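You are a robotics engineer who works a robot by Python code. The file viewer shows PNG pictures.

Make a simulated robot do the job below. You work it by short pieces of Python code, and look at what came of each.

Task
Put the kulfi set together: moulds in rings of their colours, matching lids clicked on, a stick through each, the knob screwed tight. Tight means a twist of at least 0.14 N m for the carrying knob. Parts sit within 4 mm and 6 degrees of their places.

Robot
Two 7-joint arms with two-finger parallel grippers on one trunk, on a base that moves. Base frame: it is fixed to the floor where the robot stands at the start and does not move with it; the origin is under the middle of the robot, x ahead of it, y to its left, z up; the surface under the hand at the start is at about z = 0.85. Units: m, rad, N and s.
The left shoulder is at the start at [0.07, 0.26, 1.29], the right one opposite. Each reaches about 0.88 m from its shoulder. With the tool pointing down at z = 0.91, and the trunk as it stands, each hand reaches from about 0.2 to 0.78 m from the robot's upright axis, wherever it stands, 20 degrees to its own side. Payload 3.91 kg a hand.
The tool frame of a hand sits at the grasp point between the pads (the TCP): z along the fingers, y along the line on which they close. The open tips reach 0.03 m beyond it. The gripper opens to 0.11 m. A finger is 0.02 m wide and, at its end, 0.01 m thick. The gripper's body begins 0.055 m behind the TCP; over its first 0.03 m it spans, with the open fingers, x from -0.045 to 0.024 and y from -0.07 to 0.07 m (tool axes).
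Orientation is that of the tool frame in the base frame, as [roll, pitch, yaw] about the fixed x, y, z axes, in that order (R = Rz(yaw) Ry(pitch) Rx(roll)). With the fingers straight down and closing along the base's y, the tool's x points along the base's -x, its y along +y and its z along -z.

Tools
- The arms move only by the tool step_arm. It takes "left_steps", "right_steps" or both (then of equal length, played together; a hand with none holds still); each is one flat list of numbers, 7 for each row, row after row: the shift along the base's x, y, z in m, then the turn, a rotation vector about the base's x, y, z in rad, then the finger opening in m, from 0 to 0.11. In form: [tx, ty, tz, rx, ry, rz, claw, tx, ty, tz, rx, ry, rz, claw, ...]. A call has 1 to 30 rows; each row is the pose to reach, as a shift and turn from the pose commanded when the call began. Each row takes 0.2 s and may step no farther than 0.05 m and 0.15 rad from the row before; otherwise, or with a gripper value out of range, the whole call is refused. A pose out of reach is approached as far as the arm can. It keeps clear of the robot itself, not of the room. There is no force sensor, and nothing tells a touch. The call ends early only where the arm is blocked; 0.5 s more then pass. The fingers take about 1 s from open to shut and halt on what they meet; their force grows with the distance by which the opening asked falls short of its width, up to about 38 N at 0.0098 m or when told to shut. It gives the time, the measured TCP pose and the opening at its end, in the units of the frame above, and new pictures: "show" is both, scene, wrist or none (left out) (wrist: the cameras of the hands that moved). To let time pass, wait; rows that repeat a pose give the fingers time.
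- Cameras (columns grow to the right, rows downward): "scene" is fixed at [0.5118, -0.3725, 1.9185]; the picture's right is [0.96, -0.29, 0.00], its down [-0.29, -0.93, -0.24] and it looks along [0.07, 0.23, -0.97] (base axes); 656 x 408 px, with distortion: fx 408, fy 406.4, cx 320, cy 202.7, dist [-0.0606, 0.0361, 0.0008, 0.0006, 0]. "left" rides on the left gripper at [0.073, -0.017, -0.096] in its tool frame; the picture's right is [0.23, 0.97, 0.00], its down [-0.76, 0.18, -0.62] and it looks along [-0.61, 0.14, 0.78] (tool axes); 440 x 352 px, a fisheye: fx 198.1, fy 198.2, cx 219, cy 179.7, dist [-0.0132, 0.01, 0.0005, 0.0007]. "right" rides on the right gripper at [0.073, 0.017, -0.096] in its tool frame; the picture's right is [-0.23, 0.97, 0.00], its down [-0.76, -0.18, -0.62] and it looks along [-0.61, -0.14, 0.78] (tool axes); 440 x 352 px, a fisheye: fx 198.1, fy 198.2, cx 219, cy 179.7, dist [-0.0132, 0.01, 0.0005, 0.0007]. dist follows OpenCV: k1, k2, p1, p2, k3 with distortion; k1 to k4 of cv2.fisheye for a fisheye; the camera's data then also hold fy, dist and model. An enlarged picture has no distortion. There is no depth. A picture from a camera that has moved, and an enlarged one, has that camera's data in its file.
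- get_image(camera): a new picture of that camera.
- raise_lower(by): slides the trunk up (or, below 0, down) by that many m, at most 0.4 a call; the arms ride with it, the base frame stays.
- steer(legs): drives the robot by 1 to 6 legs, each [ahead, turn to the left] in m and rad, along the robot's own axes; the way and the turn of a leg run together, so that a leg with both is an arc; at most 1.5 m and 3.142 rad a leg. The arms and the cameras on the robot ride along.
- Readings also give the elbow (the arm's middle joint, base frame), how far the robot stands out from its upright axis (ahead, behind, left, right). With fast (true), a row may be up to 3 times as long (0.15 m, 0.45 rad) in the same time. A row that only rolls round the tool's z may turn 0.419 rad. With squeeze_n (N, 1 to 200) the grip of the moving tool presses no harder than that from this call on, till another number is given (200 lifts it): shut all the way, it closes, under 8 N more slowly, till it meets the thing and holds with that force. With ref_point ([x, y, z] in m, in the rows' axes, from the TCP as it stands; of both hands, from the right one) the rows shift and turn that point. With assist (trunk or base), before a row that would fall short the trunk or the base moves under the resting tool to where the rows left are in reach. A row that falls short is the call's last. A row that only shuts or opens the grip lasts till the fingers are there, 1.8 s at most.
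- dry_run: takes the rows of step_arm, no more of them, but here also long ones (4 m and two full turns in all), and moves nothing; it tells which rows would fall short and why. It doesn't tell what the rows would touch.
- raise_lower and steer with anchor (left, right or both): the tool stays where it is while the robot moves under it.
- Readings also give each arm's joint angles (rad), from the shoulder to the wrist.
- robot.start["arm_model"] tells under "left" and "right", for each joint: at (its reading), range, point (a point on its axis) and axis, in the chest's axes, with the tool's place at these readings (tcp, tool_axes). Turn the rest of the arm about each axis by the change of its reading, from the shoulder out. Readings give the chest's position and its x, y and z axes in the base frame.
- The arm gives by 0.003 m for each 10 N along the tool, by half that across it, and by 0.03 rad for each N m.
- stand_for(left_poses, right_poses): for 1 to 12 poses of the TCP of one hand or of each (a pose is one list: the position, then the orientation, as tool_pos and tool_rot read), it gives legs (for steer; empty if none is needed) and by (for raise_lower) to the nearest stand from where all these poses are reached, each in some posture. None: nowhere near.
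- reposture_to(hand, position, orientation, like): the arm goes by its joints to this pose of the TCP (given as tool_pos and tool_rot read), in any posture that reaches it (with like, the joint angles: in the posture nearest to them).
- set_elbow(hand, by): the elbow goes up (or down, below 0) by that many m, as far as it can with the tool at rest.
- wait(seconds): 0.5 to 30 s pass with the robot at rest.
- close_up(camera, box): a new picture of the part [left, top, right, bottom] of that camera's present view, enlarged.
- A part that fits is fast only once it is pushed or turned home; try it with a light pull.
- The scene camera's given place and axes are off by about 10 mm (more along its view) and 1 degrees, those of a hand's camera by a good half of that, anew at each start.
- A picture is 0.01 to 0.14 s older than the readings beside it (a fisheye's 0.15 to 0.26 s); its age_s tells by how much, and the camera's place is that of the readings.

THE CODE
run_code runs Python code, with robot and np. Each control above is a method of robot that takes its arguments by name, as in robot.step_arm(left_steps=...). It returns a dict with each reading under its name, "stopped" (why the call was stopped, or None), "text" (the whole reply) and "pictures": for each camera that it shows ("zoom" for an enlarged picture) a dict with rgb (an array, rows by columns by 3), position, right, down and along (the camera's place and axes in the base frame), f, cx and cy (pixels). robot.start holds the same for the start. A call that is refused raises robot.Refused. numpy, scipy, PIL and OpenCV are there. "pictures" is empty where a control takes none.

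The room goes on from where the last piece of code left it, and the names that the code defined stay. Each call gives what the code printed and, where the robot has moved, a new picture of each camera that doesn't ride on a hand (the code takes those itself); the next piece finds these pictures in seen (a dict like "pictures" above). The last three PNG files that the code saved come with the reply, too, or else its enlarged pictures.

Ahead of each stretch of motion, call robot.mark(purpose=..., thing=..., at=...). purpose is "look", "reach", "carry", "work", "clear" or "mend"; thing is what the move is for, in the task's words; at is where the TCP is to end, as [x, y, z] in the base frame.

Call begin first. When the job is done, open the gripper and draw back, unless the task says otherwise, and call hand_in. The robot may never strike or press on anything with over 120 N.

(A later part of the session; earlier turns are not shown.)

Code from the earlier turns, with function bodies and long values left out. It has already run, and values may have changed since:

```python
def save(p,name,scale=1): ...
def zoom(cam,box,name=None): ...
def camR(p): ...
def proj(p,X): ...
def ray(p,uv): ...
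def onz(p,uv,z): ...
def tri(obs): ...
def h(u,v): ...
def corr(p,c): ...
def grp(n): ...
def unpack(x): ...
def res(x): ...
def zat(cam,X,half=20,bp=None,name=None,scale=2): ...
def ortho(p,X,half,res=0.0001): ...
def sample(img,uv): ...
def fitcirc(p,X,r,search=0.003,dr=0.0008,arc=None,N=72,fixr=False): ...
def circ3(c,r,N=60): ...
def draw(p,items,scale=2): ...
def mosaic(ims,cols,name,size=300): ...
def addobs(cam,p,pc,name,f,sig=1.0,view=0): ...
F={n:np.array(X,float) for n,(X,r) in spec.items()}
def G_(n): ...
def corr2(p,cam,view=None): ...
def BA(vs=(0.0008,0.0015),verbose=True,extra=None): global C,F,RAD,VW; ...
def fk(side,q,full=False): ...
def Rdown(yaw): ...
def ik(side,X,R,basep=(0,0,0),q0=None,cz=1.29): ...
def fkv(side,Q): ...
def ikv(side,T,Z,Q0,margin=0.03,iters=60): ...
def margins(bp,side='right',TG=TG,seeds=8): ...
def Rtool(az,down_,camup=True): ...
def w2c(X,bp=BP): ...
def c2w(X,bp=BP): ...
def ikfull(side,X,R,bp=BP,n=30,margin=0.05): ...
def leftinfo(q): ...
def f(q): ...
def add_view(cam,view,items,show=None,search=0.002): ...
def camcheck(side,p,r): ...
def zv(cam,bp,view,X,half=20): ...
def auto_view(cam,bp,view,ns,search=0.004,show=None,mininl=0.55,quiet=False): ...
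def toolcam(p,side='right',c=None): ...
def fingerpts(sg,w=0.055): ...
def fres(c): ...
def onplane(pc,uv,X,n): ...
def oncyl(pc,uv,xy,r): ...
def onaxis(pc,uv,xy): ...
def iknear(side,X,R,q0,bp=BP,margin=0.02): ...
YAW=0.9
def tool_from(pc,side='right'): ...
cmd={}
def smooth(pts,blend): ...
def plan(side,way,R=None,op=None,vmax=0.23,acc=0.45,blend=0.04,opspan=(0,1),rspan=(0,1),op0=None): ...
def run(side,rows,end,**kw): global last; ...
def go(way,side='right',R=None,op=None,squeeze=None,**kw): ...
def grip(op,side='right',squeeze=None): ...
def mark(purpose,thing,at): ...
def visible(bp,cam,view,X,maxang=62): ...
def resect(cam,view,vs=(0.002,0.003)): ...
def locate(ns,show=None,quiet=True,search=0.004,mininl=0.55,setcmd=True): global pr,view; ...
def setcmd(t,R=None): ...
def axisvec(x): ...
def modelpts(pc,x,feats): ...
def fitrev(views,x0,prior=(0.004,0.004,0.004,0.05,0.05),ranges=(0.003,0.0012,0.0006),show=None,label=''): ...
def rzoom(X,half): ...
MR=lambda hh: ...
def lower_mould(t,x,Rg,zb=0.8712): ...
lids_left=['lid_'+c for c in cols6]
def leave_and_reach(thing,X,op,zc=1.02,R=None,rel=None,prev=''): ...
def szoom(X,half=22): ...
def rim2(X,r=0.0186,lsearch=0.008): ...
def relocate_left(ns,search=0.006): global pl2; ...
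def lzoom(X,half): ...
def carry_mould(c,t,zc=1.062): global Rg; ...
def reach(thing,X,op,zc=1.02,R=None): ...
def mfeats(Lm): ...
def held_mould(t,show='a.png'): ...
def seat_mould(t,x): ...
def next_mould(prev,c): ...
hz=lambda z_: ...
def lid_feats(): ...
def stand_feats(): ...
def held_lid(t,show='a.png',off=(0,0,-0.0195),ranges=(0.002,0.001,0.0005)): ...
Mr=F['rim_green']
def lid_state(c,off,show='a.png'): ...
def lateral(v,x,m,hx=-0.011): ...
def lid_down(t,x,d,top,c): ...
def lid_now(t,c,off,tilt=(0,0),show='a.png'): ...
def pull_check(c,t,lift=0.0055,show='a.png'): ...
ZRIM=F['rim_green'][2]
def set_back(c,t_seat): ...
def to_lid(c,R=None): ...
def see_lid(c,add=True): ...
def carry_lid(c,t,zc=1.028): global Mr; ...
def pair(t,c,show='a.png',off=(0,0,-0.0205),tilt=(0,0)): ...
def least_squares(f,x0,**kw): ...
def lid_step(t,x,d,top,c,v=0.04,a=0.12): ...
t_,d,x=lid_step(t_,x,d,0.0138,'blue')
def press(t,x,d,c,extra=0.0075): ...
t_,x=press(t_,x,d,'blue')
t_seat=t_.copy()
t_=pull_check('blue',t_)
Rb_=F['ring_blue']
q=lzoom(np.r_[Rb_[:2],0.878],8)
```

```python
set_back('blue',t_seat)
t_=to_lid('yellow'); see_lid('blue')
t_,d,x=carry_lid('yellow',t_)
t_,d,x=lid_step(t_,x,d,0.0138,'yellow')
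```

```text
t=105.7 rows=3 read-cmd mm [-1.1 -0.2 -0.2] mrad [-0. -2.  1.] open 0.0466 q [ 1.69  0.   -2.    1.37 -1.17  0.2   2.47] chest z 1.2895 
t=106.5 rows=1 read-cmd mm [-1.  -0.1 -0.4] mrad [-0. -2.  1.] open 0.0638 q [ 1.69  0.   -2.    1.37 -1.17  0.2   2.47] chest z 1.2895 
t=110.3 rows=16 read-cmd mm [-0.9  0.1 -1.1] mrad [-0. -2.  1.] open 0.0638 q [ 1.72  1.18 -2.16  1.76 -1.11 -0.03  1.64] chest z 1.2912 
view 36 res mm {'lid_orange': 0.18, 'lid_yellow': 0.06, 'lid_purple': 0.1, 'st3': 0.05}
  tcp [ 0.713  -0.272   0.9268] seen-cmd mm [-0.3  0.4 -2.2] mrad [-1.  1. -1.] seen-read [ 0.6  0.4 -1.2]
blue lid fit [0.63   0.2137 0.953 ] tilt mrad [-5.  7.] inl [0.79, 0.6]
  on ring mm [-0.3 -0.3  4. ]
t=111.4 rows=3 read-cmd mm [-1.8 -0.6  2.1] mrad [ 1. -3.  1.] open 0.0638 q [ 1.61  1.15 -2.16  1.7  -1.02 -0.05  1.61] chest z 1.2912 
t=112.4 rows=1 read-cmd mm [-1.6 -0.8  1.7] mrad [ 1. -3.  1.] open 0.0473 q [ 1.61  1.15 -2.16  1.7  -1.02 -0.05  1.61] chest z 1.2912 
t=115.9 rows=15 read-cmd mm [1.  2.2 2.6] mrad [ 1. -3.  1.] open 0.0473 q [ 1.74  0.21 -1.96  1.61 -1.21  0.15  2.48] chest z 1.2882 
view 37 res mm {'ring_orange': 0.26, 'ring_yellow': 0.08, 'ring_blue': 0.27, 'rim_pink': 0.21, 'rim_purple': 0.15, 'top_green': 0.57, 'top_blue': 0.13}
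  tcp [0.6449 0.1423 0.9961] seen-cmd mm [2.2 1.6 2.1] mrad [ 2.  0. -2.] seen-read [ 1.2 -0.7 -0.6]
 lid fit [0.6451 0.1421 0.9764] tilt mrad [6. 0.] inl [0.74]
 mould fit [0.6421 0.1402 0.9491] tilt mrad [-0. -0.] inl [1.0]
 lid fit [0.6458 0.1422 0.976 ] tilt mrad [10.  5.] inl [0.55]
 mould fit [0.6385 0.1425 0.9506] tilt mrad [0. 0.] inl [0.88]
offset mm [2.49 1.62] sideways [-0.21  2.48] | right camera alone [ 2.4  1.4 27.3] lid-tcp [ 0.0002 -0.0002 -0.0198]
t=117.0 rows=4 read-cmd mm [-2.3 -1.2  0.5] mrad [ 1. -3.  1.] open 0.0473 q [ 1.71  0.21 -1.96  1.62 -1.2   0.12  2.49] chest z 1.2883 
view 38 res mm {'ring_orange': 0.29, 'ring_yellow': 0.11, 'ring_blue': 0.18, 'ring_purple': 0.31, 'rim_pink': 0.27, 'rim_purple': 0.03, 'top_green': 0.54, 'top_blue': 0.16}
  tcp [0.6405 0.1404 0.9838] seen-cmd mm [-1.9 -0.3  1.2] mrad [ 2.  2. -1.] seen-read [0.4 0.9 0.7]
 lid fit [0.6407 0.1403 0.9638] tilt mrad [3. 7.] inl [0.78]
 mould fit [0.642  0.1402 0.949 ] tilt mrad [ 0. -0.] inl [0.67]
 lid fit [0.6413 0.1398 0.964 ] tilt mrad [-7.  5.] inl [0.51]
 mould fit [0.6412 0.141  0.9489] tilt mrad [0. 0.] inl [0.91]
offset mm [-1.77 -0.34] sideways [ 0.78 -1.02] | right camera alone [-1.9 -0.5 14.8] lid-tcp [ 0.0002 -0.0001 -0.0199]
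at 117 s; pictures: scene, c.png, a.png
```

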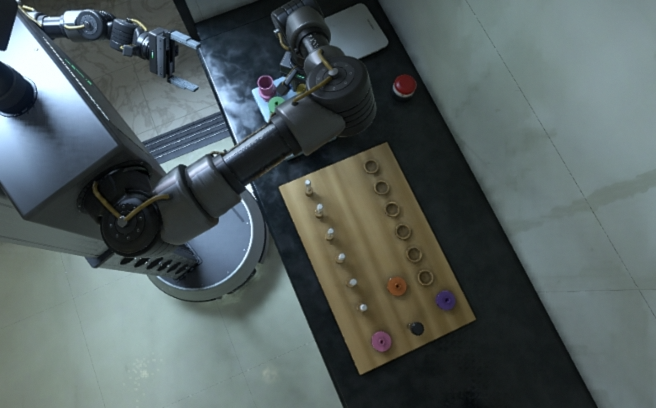

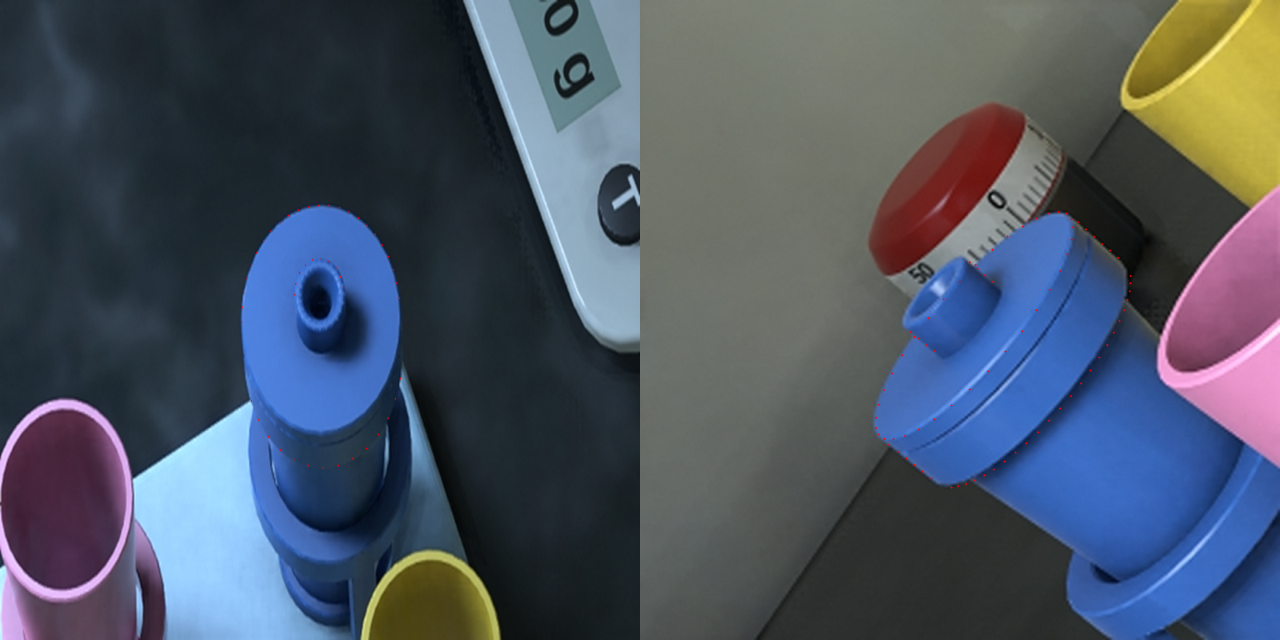

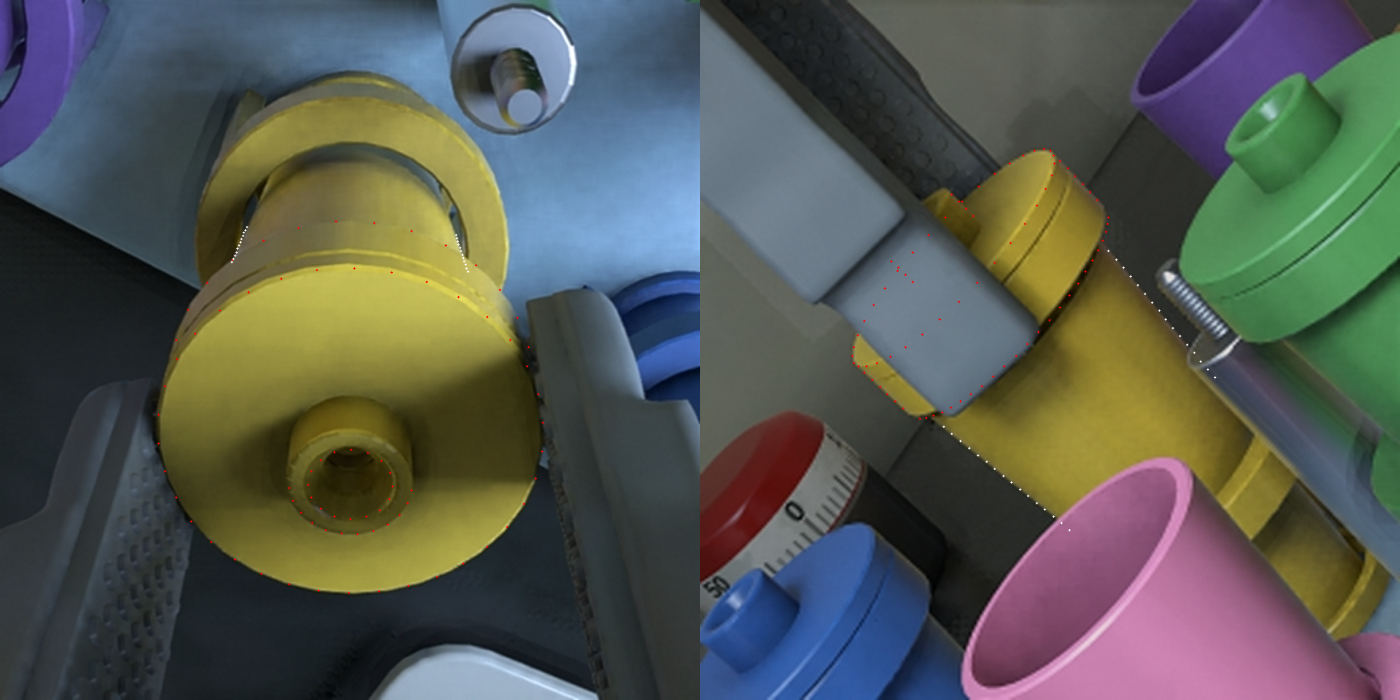

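```python
t_,d,x=lid_step(t_,x,d,0.0137,'yellow',v=0.02,a=0.06)
```

```text
t=117.4 rows=2 read-cmd mm [-0.5 -1.2 -0.1] mrad [ 3. -1.  1.] open 0.0473 q [ 1.71  0.21 -1.96  1.61 -1.2   0.12  2.48] chest z 1.2883 
view 39 res mm {'ring_orange': 0.27, 'ring_yellow': 0.17, 'ring_blue': 0.12, 'ring_purple': 0.4, 'rim_pink': 0.28, 'rim_purple': 0.04, 'top_green': 0.51, 'top_blue': 0.15}
  tcp [0.641  0.1399 0.982 ] seen-cmd mm [-1.3 -0.8 -0.7] mrad [ 3.  2. -1.] seen-read [-0.8  0.4 -0.6]
 lid fit [0.6412 0.1399 0.962 ] tilt mrad [2. 8.] inl [0.77]
 mould fit [0.6423 0.1402 0.949 ] tilt mrad [ 0. -0.] inl [0.5]
 lid fit [0.641  0.1396 0.9618] tilt mrad [-8.  5.] inl [0.54]
 mould fit [0.641  0.1413 0.9489] tilt mrad [0. 0.] inl [0.81]
offset mm [-1.74 -0.94] sideways [ 0.29 -1.56] | right camera alone [-1.4 -0.9 13. ] lid-tcp [ 0.0002 -0.     -0.02  ]
at 117 s; pictures: scene, a.png
```

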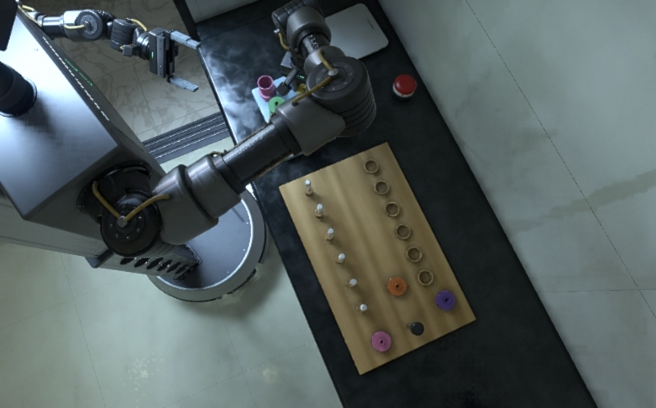

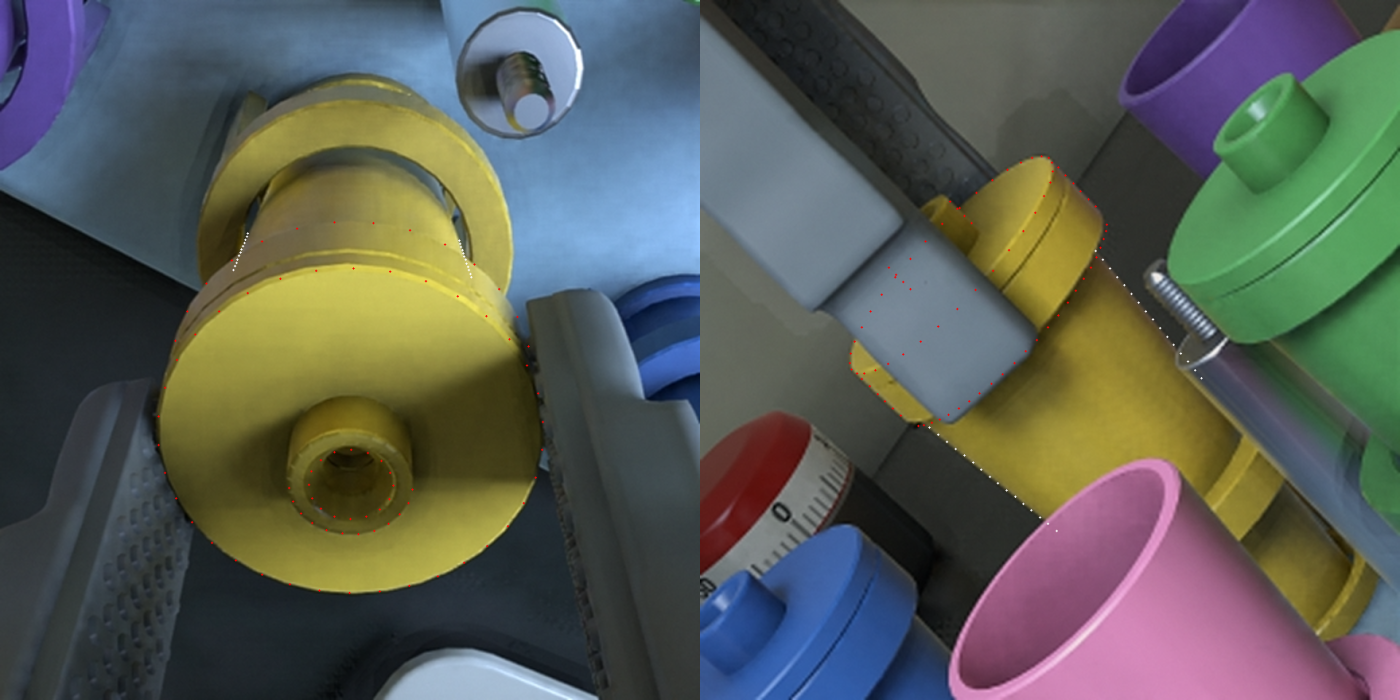

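```python
def nudge(t,x,dv,c):
    off=x[:3]-t; p=cmd['right'][0].copy()
    go([p+dv],vmax=0.01,acc=0.04)
    t,R=locate([n for n in stand_feats() if n!='rim_'+c],mininl=0.45)
    d,x=pair(t,c,off=off,tilt=x[3:]); return t,d,x
t_,d,x=nudge(t_,x,np.array([0.0012,0.0008,0.0002]),'yellow')
```

```text
t=117.9 rows=2 read-cmd mm [-1.2 -1.8 -0.3] mrad [ 3. -1.  1.] open 0.0473 q [ 1.71  0.21 -1.96  1.61 -1.2   0.12  2.48] chest z 1.2883 
view 40 res mm {'ring_orange': 0.23, 'ring_yellow': 0.23, 'ring_pink': 0.34, 'ring_blue': 0.27, 'ring_purple': 0.32, 'rim_pink': 0.15, 'rim_purple': 0.09, 'top_green': 0.51, 'top_blue': 0.16}
  tcp [0.642  0.1408 0.9817] seen-cmd mm [-1.5 -0.7 -1.2] mrad [2. 2. 0.] seen-read [-0.3  1.1 -0.9]
 lid fit [0.6422 0.1408 0.9617] tilt mrad [2. 9.] inl [0.79]
 mould fit [0.6421 0.1405 0.949 ] tilt mrad [ 0. -0.] inl [0.83]
 lid fit [0.6424 0.1405 0.9616] tilt mrad [-11.   4.] inl [0.51]
 mould fit [0.6418 0.1416 0.9488] tilt mrad [0. 0.] inl [0.81]
offset mm [-0.73 -0.49] sideways [ 0.05 -0.74] | right camera alone [-0.4  0.  12.7] lid-tcp [ 0.0003 -0.     -0.02  ]
at 118 s; pictures: scene, a.png
```

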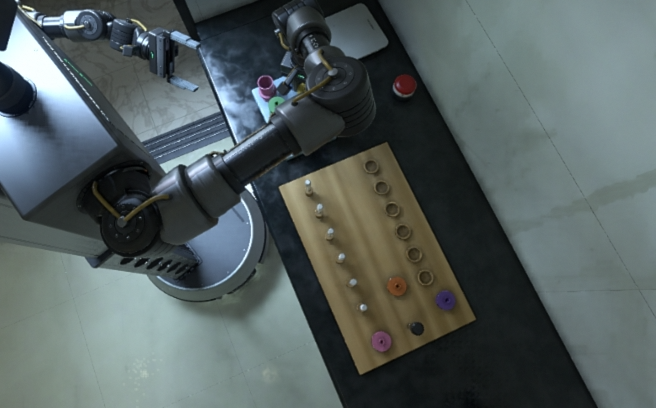

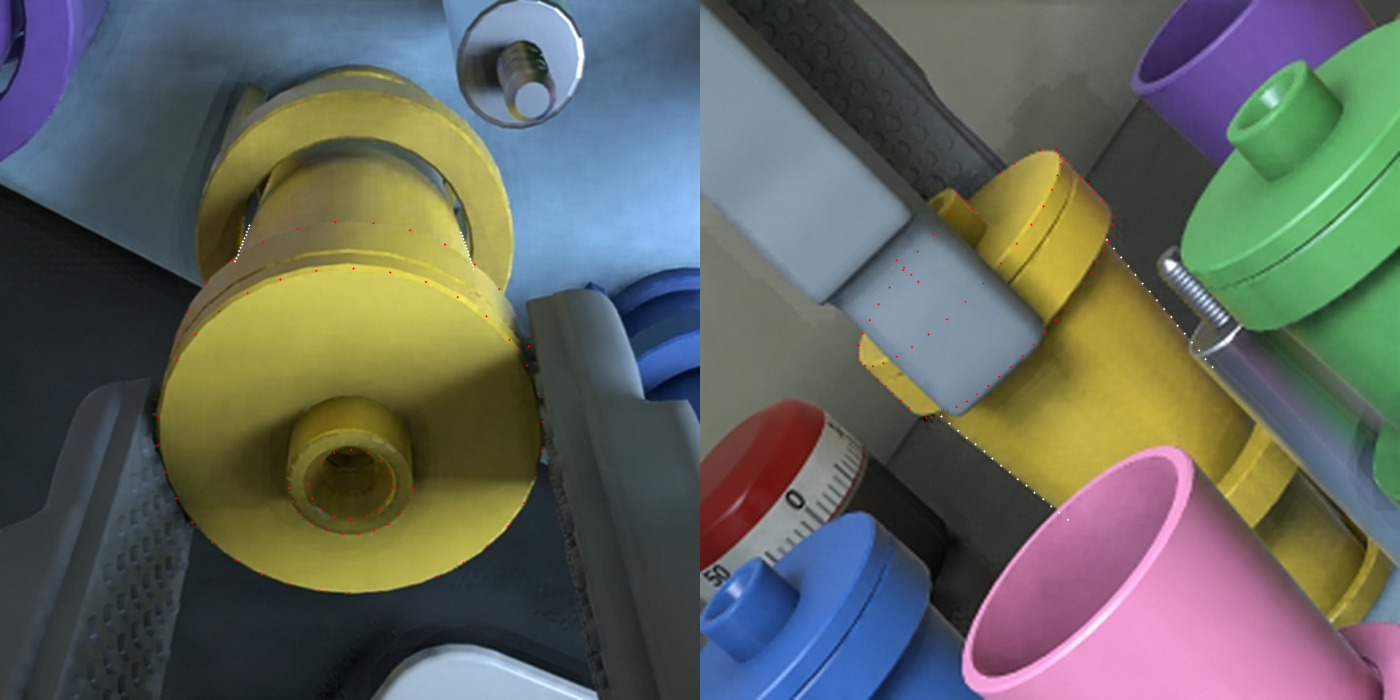

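```python
t_,x=press(t_,x,np.zeros(2),'yellow',extra=0.0092)
assert x[2]-ZRIM<0.0052
t_seat=t_.copy()
t_=pull_check('yellow',t_,lift=0.0055,show='b.png'); print('lifted',t_-t_seat)
```

```text
t=119.3 rows=6 read-cmd mm [ 0.7 -0.6  9.1] mrad [ 6. -3.  5.] open 0.0472 q [ 1.69  0.21 -1.97  1.59 -1.19  0.11  2.46] chest z 1.2889 
view 41 res mm {'ring_yellow': 0.16, 'ring_pink': 0.33, 'ring_blue': 0.14, 'ring_purple': 0.33, 'rim_pink': 0.13, 'rim_purple': 0.1, 'top_green': 0.49, 'top_blue': 0.12}
  tcp [0.6429 0.1409 0.9724] seen-cmd mm [0.9 0.1 8.8] mrad [ 5. -1.  1.] seen-read [ 0.2  0.7 -0.2]
 lid fit [0.6431 0.1408 0.9529] tilt mrad [3. 5.] inl [0.79]
 lid fit [0.6456 0.1406 0.9518] tilt mrad [13.  0.] inl [0.65]
lid-rim mm [0.4 0.  3.8] left z 2.8 lid-tcp [ 0.0002 -0.0001 -0.0195]
t=120.5 rows=4 read-cmd mm [ 0.3 -1.9  0.1] mrad [ 3.  4. -0.] open 0.0471 q [ 1.7   0.21 -1.96  1.6  -1.2   0.12  2.47] chest z 1.2876 
view 42 res mm {'ring_yellow': 0.07, 'ring_blue': 0.2, 'ring_purple': 0.3, 'ring_green': 0.29, 'rim_pink': 0.18, 'rim_purple': 0.03, 'top_green': 0.48, 'top_blue': 0.13}
  tcp [0.6437 0.1398 0.9763] seen-cmd mm [ 1.7 -1.  -1.5] mrad [ 4.  3. -1.] seen-read [ 1.4  0.9 -1.7]
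lifted [ 0.0008 -0.0011  0.004 ]
at 121 s; pictures: scene, a.png, b.png
```

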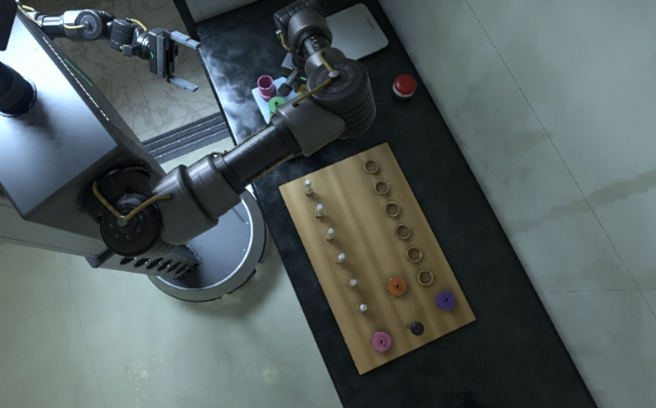

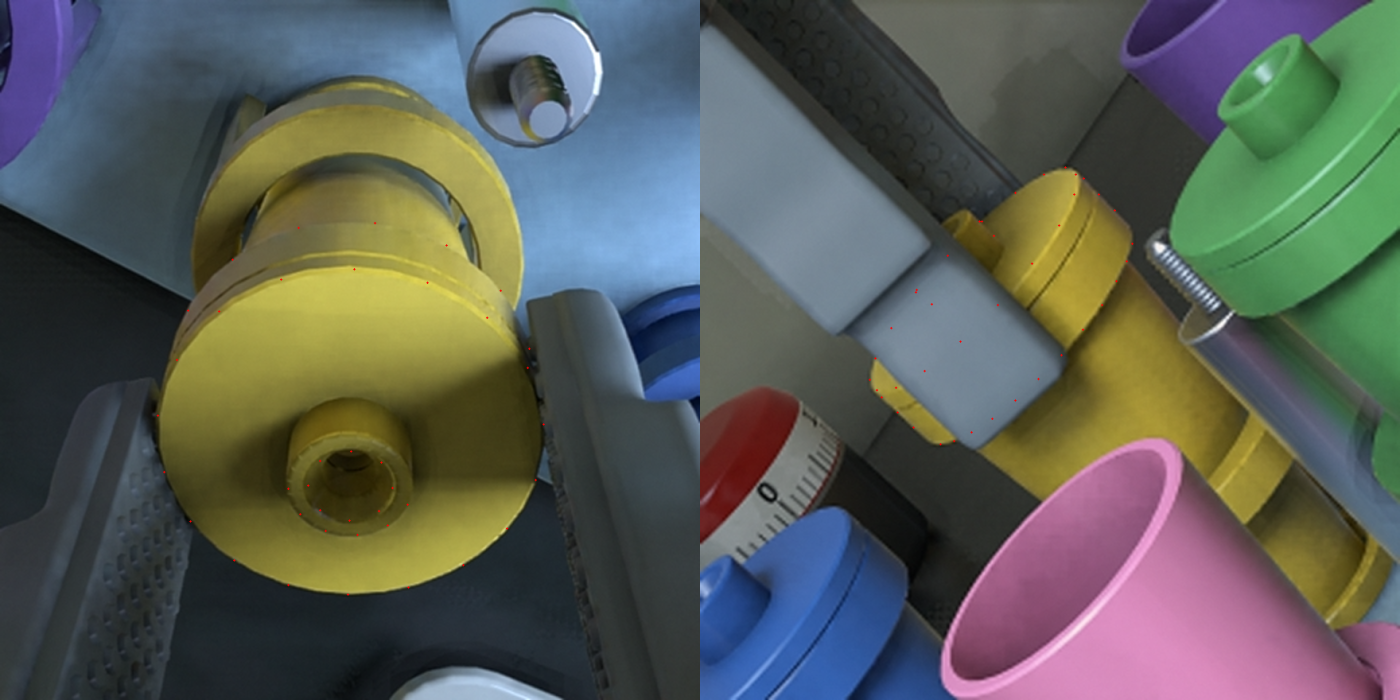

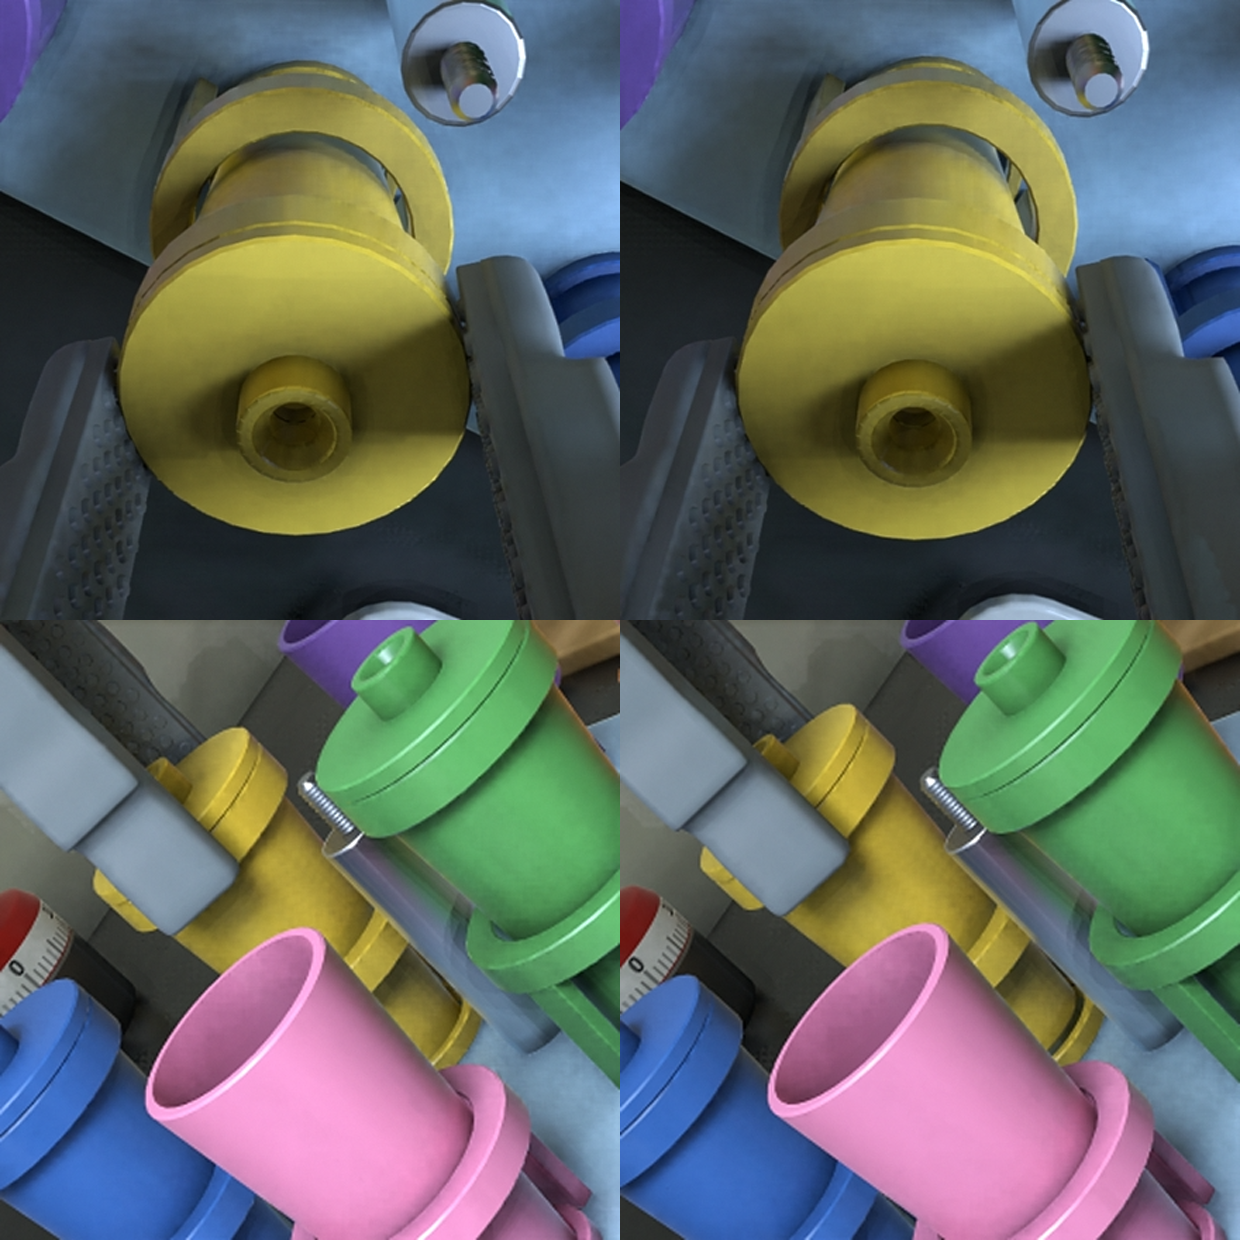

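```python
def plan(side,way,R=None,op=None,vmax=0.23,acc=0.45,blend=0.04,opspan=(0,1),rspan=(0,1),op0=None,soft=False):
    p0,R0,o0=cmd[side]; R=R0 if R is None else R; op=o0 if op is None else op
    path=smooth([p0]+list(way),blend); s=np.r_[0,np.cumsum(np.linalg.norm(np.diff(path,axis=0),axis=1))]; L=s[-1]
    rv=(R*R0.inv()).as_rotvec()
    g=np.linspace(0,L,2001); gm=0.5*(g[1:]+g[:-1])
    v=np.minimum(vmax,np.minimum(np.sqrt(2*acc*gm),np.sqrt(2*acc*(L-gm))))
    if soft: v=np.minimum(v,0.014+2.6*(L-gm))
    tt=np.r_[0,np.cumsum(np.diff(g)/np.maximum(v,1e-9))]; T=tt[-1]
    n=max(1,int(np.ceil(T/0.2-1e-6)),int(np.ceil(np.linalg.norm(rv)/0.1/(rspan[1]-rspan[0]))))
    rows=[]
    for k in range(1,n+1):
        d=np.interp(T*k/n,tt,g); p=np.array([np.interp(d,s,path[:,i]) for i in range(3)])
        u=np.clip((k/n-rspan[0])/(rspan[1]-rspan[0]),0,1); u=0.5*u+0.5*(3*u*u-2*u**3)
        w=np.clip((k/n-opspan[0])/(opspan[1]-opspan[0]),0,1)
        rows.append(np.r_[p-p0,rv*u,o0+(op-o0)*w])
    return np.array(rows),[np.array(way[-1],float),R,op]
def carry_lid(c,t,zc=1.03):
    global Mr
    setcmd(t); Ld=F['lid_'+c].copy(); Mr=F['rim_'+c]
    go([Ld+[0,0,0.0185]])
    r=grip(0.0,squeeze=30); assert 0.043<r['right_opening']<0.050
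    lids_left.remove('lid_'+c)
    mark('carry',c+' lid',Mr+[0,0,0.024])
    go([np.r_[Ld[:2],zc],np.r_[Mr[:2],zc],Mr+[0,0,0.0415]],blend=[0.05,0.02],R=Rdown(YAW),rspan=(0.15,0.65),soft=True)
    t,R=locate([n for n in stand_feats() if n!='rim_'+c],mininl=0.45)
    d,x=pair(t,c,off=(0,0,-0.0195)); return t,d,x
F['top_green']+=0  # refreshed below
set_back('yellow',t_seat)
t_=to_lid('orange'); see_lid('green'); see_lid('yellow')
t_,d,x=carry_lid('orange',t_)
```

```text
t=121.4 rows=3 read-cmd mm [ 0.  -2.   0.8] mrad [ 3.  4. -0.] open 0.0471 q [ 1.69  0.21 -1.96  1.59 -1.2   0.11  2.46] chest z 1.2877 
t=122.0 rows=1 read-cmd mm [ 2.7 -1.6 -0.2] mrad [ 2.  4. -0.] open 0.064 q [ 1.69  0.21 -1.96  1.59 -1.2   0.11  2.46] chest z 1.2876 
t=126.0 rows=18 read-cmd mm [ 0.4 -1.8 -0.4] mrad [-2.  1.  3.] open 0.064 q [ 1.8   1.38 -2.23  1.51 -1.14  0.07  1.22] chest z 1.2873 
view 43 res mm {'lid_orange': 0.14, 'lid_purple': 0.1, 'st5': 0.08, 'st6': 0.07}
  tcp [ 0.7227 -0.4089  0.9305] seen-cmd mm [ 1.8 -1.8  1.4] mrad [-0.  3.  1.] seen-read [1.4 0.  1.8]
green lid fit [0.5591 0.1269 0.9537] tilt mrad [7. 0.] inl [0.69, 0.7]
  on ring mm [ 0.7 -0.7  4.6]
yellow lid fit [0.6424 0.1396 0.9537] tilt mrad [ 5. -0.] inl [0.83, 0.81]
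  on ring mm [ 1.  -0.4  4.7]
t=127.1 rows=4 read-cmd mm [-0.9  2.7  1.9] mrad [-2. -1.  3.] open 0.0633 q [ 1.66  1.33 -2.24  1.47 -1.    0.08  1.24] chest z 1.2874 
t=128.0 rows=1 read-cmd mm [-1.7  1.8  1.7] mrad [-1.  0.  3.] open 0.0473 q [ 1.66  1.33 -2.24  1.47 -1.    0.08  1.24] chest z 1.2872 
t=132.2 rows=19 read-cmd mm [-0.1  1.2 -1.2] mrad [-2.  1.  3.] open 0.0473 q [ 1.76  0.37 -1.99  2.1  -1.18 -0.02  2.77] chest z 1.2906 
view 44 res mm {'ring_orange': 0.23, 'ring_pink': 0.09, 'ring_green': 0.28, 'top_green': 0.19}
  tcp [0.5694 0.0554 0.9892] seen-cmd mm [-0.1  2.4 -1.3] mrad [-0.  3.  3.] seen-read [-0.   1.2 -0.2]
 lid fit [0.5687 0.054  0.9703] tilt mrad [12.  7.] inl [0.74]
 mould fit [0.5691 0.0527 0.949 ] tilt mrad [-0.  0.] inl [0.88]
 lid fit [0.5697 0.0531 0.9706] tilt mrad [ 9. -4.] inl [0.61]
 mould fit [0.5696 0.0535 0.949 ] tilt mrad [-0. -0.] inl [0.78]
offset mm [-1.3   0.68] sideways [ 1.32 -0.29] | right camera alone [-0.8  1.1 21.3] lid-tcp [-0.0007 -0.0013 -0.0189]
at 132 s; pictures: scene, c.png, a.png
```

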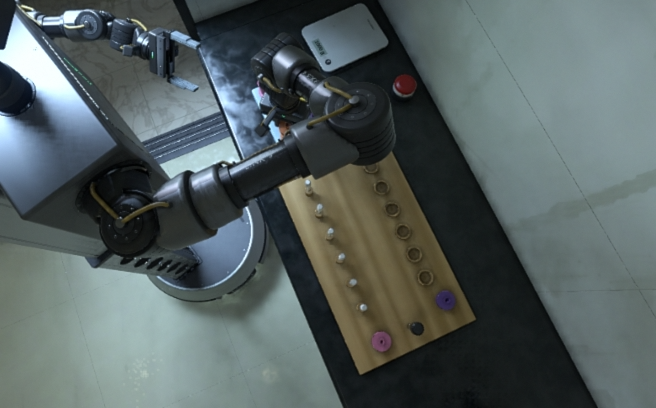

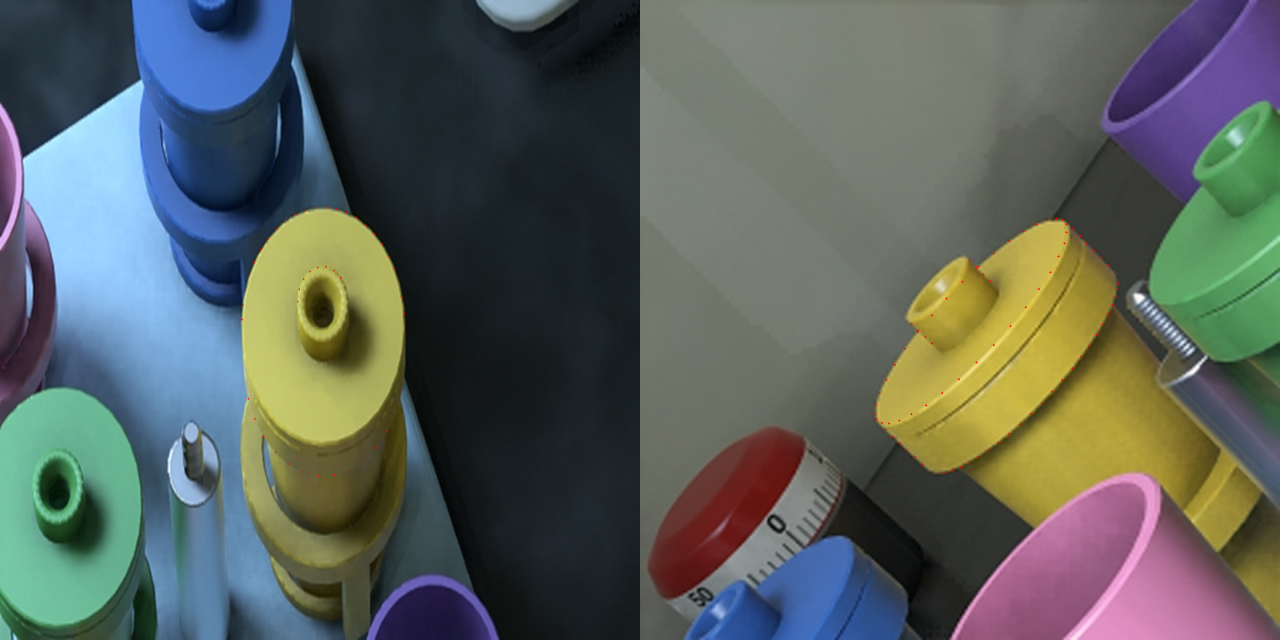

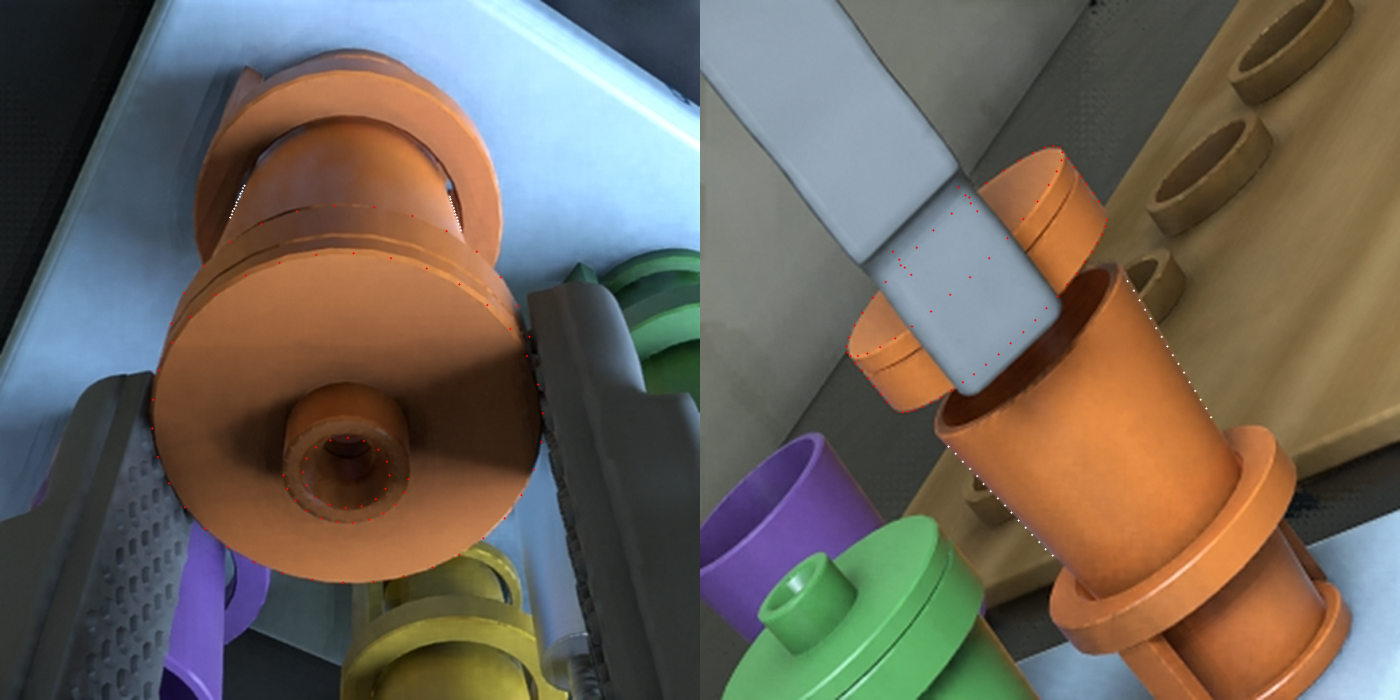

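```python
t_,d,x=lid_step(t_,x,np.array([-0.00105,0.0008]),0.0145,'orange',v=0.02,a=0.06)
```

```text
t=133.1 rows=4 read-cmd mm [-0.7 -1.4  0.2] mrad [-2.  1.  3.] open 0.0473 q [ 1.74  0.38 -2.    2.1  -1.18 -0.04  2.76] chest z 1.2906 
view 45 res mm {'ring_orange': 0.06, 'ring_green': 0.06, 'top_green': 0.06}
  tcp [0.5706 0.0533 0.9836] seen-cmd mm [ 0.2 -1.2  1.2] mrad [ 3.  2. -0.] seen-read [0.9 0.1 0.9]
 lid fit [0.5699 0.0521 0.9648] tilt mrad [11.  4.] inl [0.79]
 mould fit [0.5691 0.0524 0.949 ] tilt mrad [-0.  0.] inl [0.96]
 lid fit [0.5712 0.0515 0.9639] tilt mrad [ 6. -4.] inl [0.64]
 mould fit [0.57   0.0532 0.9491] tilt mrad [-0. -0.] inl [0.81]
offset mm [ 0.1  -0.82] sideways [-0.71 -0.57] | right camera alone [ 0.4 -0.9 15.7] lid-tcp [-0.0007 -0.0013 -0.0188]
at 133 s; pictures: scene, a.png
```

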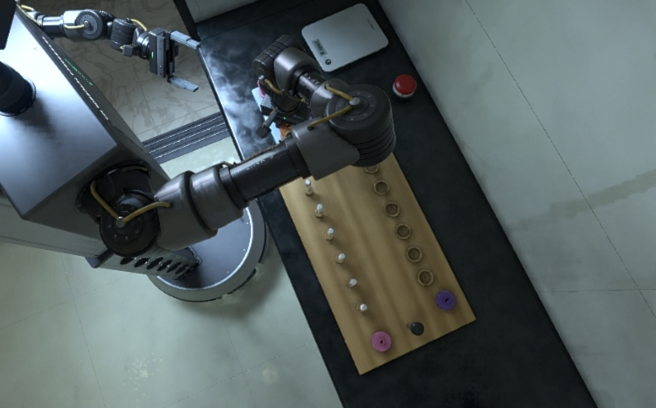

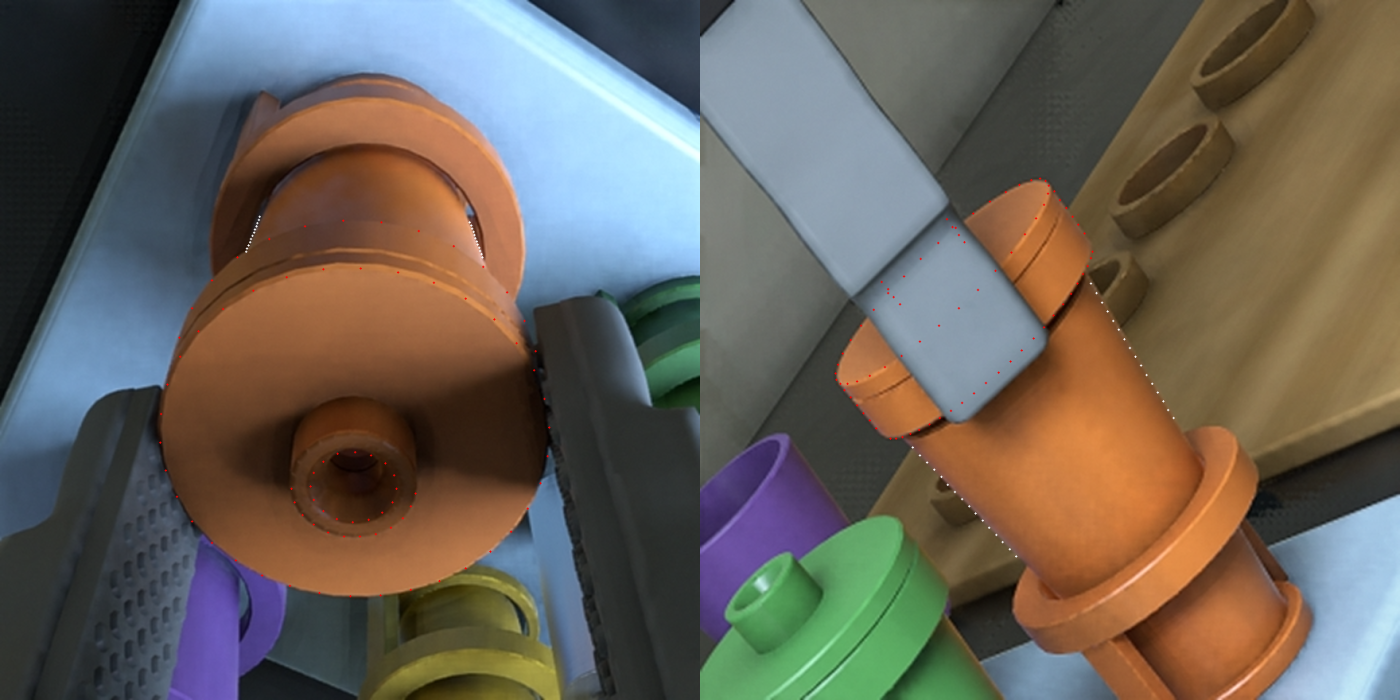

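```python
def slide_on(t,x,d,c):
    setcmd(t); dz=F['rim_'+c][2]+0.0075-x[2]; off=x[:3]-t
    mark('work',c+' lid',t+np.r_[-d,dz-0.004])
    go([t+np.r_[-d,-0.0015],t+np.r_[-d,dz]],blend=0.001,vmax=0.02,acc=0.08)
    t,R=locate([n for n in stand_feats() if n!='rim_'+c],mininl=0.45)
    x=lid_now(t,c,off); return t,x
def press_on(t,x,c,extra=0.008):
    off=x[:3]-t; p=cmd['right'][0].copy(); tz=t[2]+F['rim_'+c][2]+0.0038-x[2]
    go([np.r_[p[:2],tz-extra]],vmax=0.025,acc=0.08)
    t,R=locate([n for n in stand_feats() if n!='rim_'+c],mininl=0.45)
    x=lid_now(t,c,off); return t,x
t_,x=slide_on(t_,x,d*0.75,'orange')
assert x[2]-ZRIM<0.0098
t_,x=press_on(t_,x,'orange')
assert x[2]-ZRIM<0.0052
t_seat=t_.copy()
t_=pull_check('orange',t_,lift=0.0058,show='b.png'); print('lifted',t_-t_seat)
```

```text
t=134.2 rows=4 read-cmd mm [-0.7 -0.2 -0.1] mrad [-2.  1.  3.] open 0.0473 q [ 1.72  0.37 -2.    2.08 -1.18 -0.05  2.75] chest z 1.2906 
view 46 res mm {'ring_orange': 0.03, 'ring_pink': 0.03}
  tcp [0.5706 0.0545 0.9734] seen-cmd mm [ 0.1  0.5 -2. ] mrad [0. 2. 2.] seen-read [ 0.8  0.7 -1.9]
 lid fit [0.5697 0.0528 0.955 ] tilt mrad [ -5. -30.] inl [0.72]
 lid fit [0.5696 0.0527 0.9549] tilt mrad [-13. -39.] inl [0.62]
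lid-rim mm [ 0.2 -0.1  6. ] left z 5.9 lid-tcp [-0.0009 -0.0017 -0.0184]
t=135.4 rows=4 read-cmd mm [-2.   0.5  7.4] mrad [ 2. -5.  4.] open 0.0474 q [ 1.73  0.36 -2.02  2.08 -1.16 -0.06  2.75] chest z 1.2907 
view 47 res mm {'ring_orange': 0.08, 'ring_pink': 0.05, 'top_green': 0.08}
  tcp [0.5698 0.0558 0.9704] seen-cmd mm [-0.7  1.9  7.2] mrad [ 0. -5.  1.] seen-read [ 1.3  1.3 -0.2]
 lid fit [0.5688 0.0542 0.9538] tilt mrad [-1.  7.] inl [0.83]
 lid fit [0.5713 0.0545 0.9526] tilt mrad [2. 6.] inl [0.56]
lid-rim mm [-0.7  1.2  4.7] left z 3.6 lid-tcp [-0.001  -0.0016 -0.0167]
t=136.5 rows=4 read-cmd mm [-2.2  0.7  0.3] mrad [ 0. -1.  3.] open 0.0473 q [ 1.74  0.37 -2.02  2.09 -1.16 -0.05  2.76] chest z 1.2889 
view 48 res mm {'ring_orange': 0.08, 'ring_pink': 0.07, 'top_green': 0.06}
  tcp [0.5701 0.0545 0.9731] seen-cmd mm [-0.4  0.6 -3.2] mrad [2. 1. 0.] seen-read [ 1.8 -0.2 -3.4]
lifted [ 0.0003 -0.0013  0.0026]
at 136 s; pictures: scene, a.png, b.png
```

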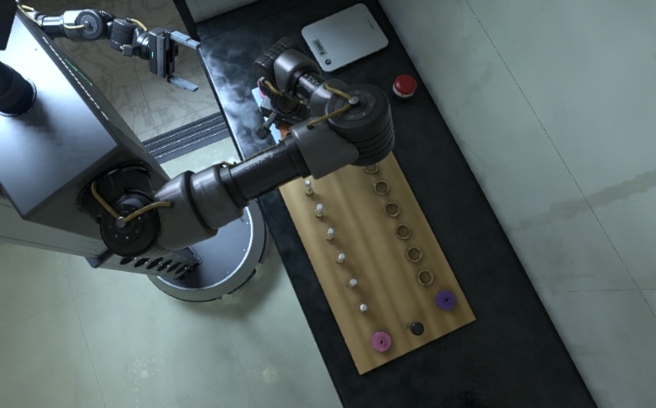

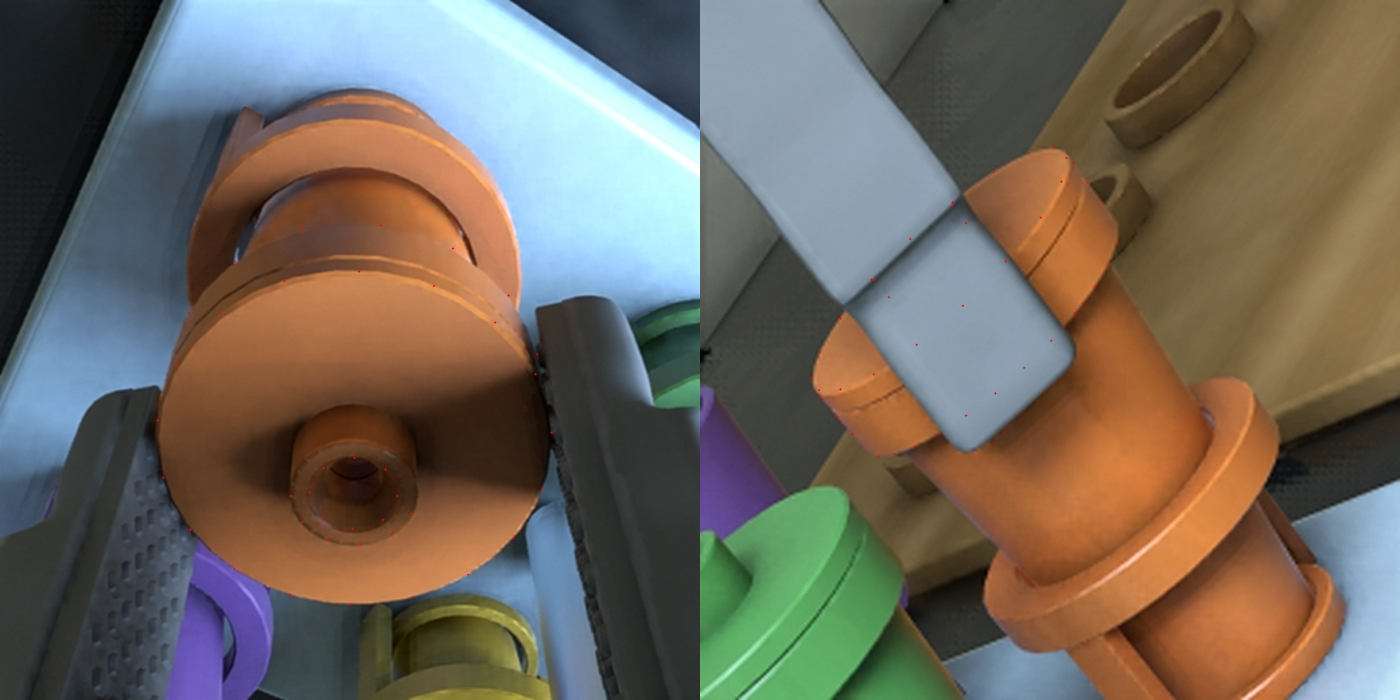

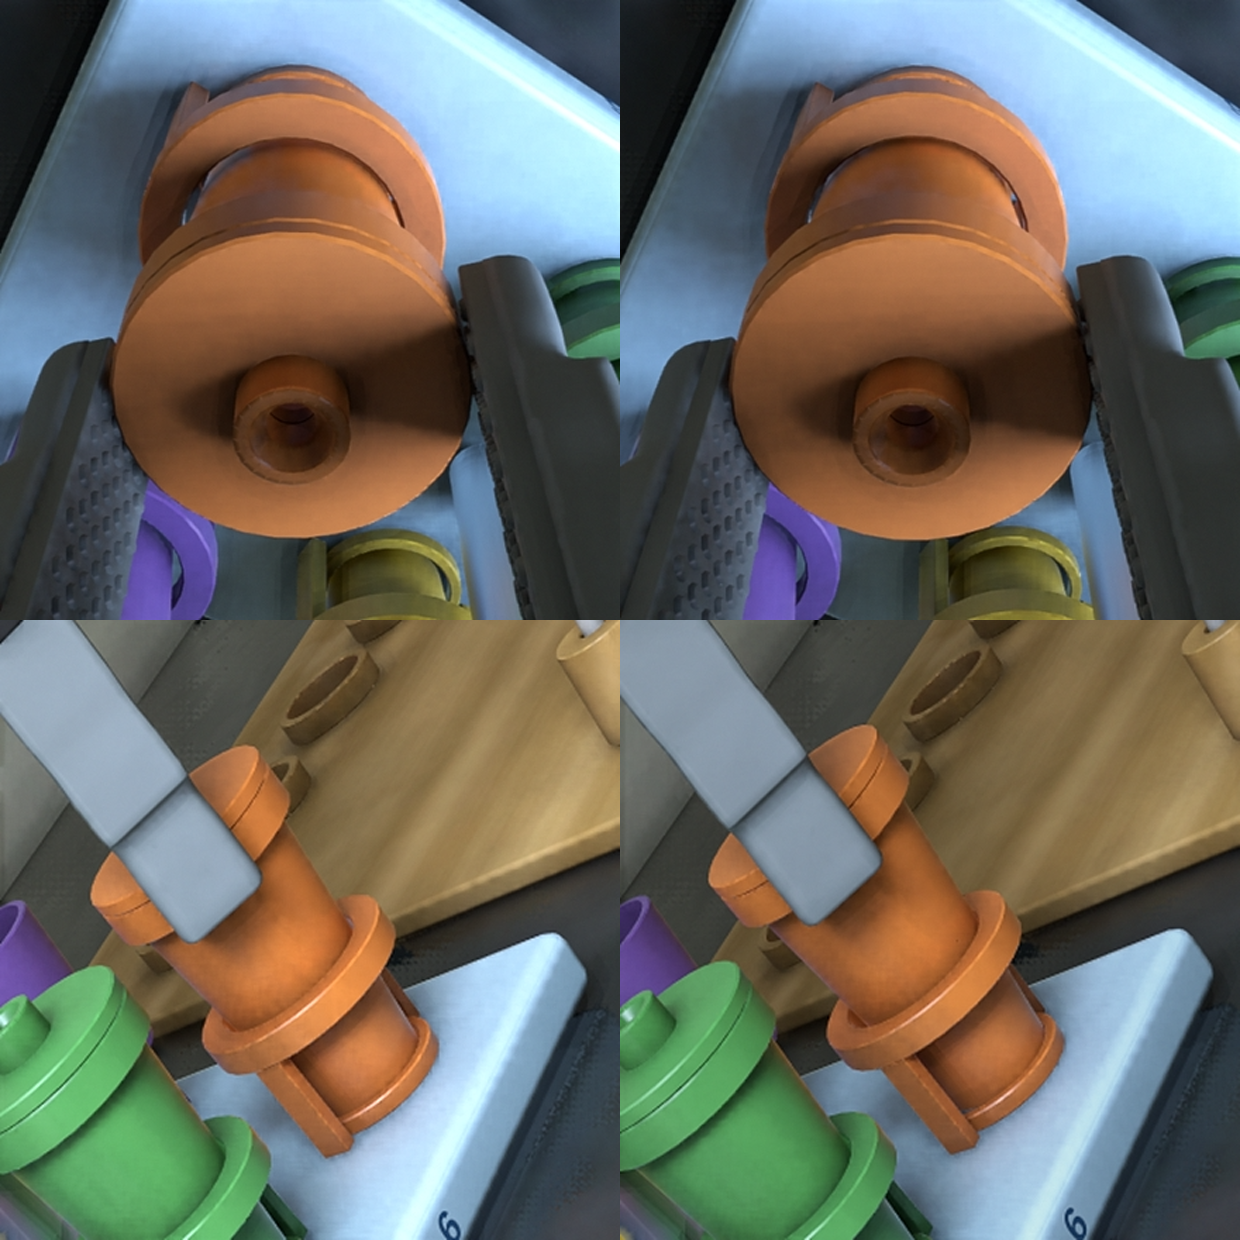

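```python
p=cmd['right'][0].copy(); go([p+[0,0,0.0035]],vmax=0.03,acc=0.1)
t_,R_=locate([n for n in stand_feats() if n!='rim_orange'],mininl=0.45); print('lifted',t_-t_seat)
q=lzoom(np.r_[F['ring_orange'][:2],0.89],10); save(q,'a.png',2)
```

```text
t=137.1 rows=2 read-cmd mm [-2.1  0.1 -1.1] mrad [-1.  0.  3.] open 0.0473 q [ 1.74  0.37 -2.01  2.09 -1.16 -0.04  2.76] chest z 1.289 
view 49 res mm {'ring_orange': 0.08, 'ring_pink': 0.13, 'ring_purple': 0.19, 'ring_green': 0.11, 'top_green': 0.16}
  tcp [0.5699 0.0546 0.9772] seen-cmd mm [-0.6  0.6 -2.5] mrad [0. 2. 3.] seen-read [ 1.5  0.5 -1.4]
lifted [ 0.0002 -0.0013  0.0068]
at 137 s; pictures: scene, a.png
```

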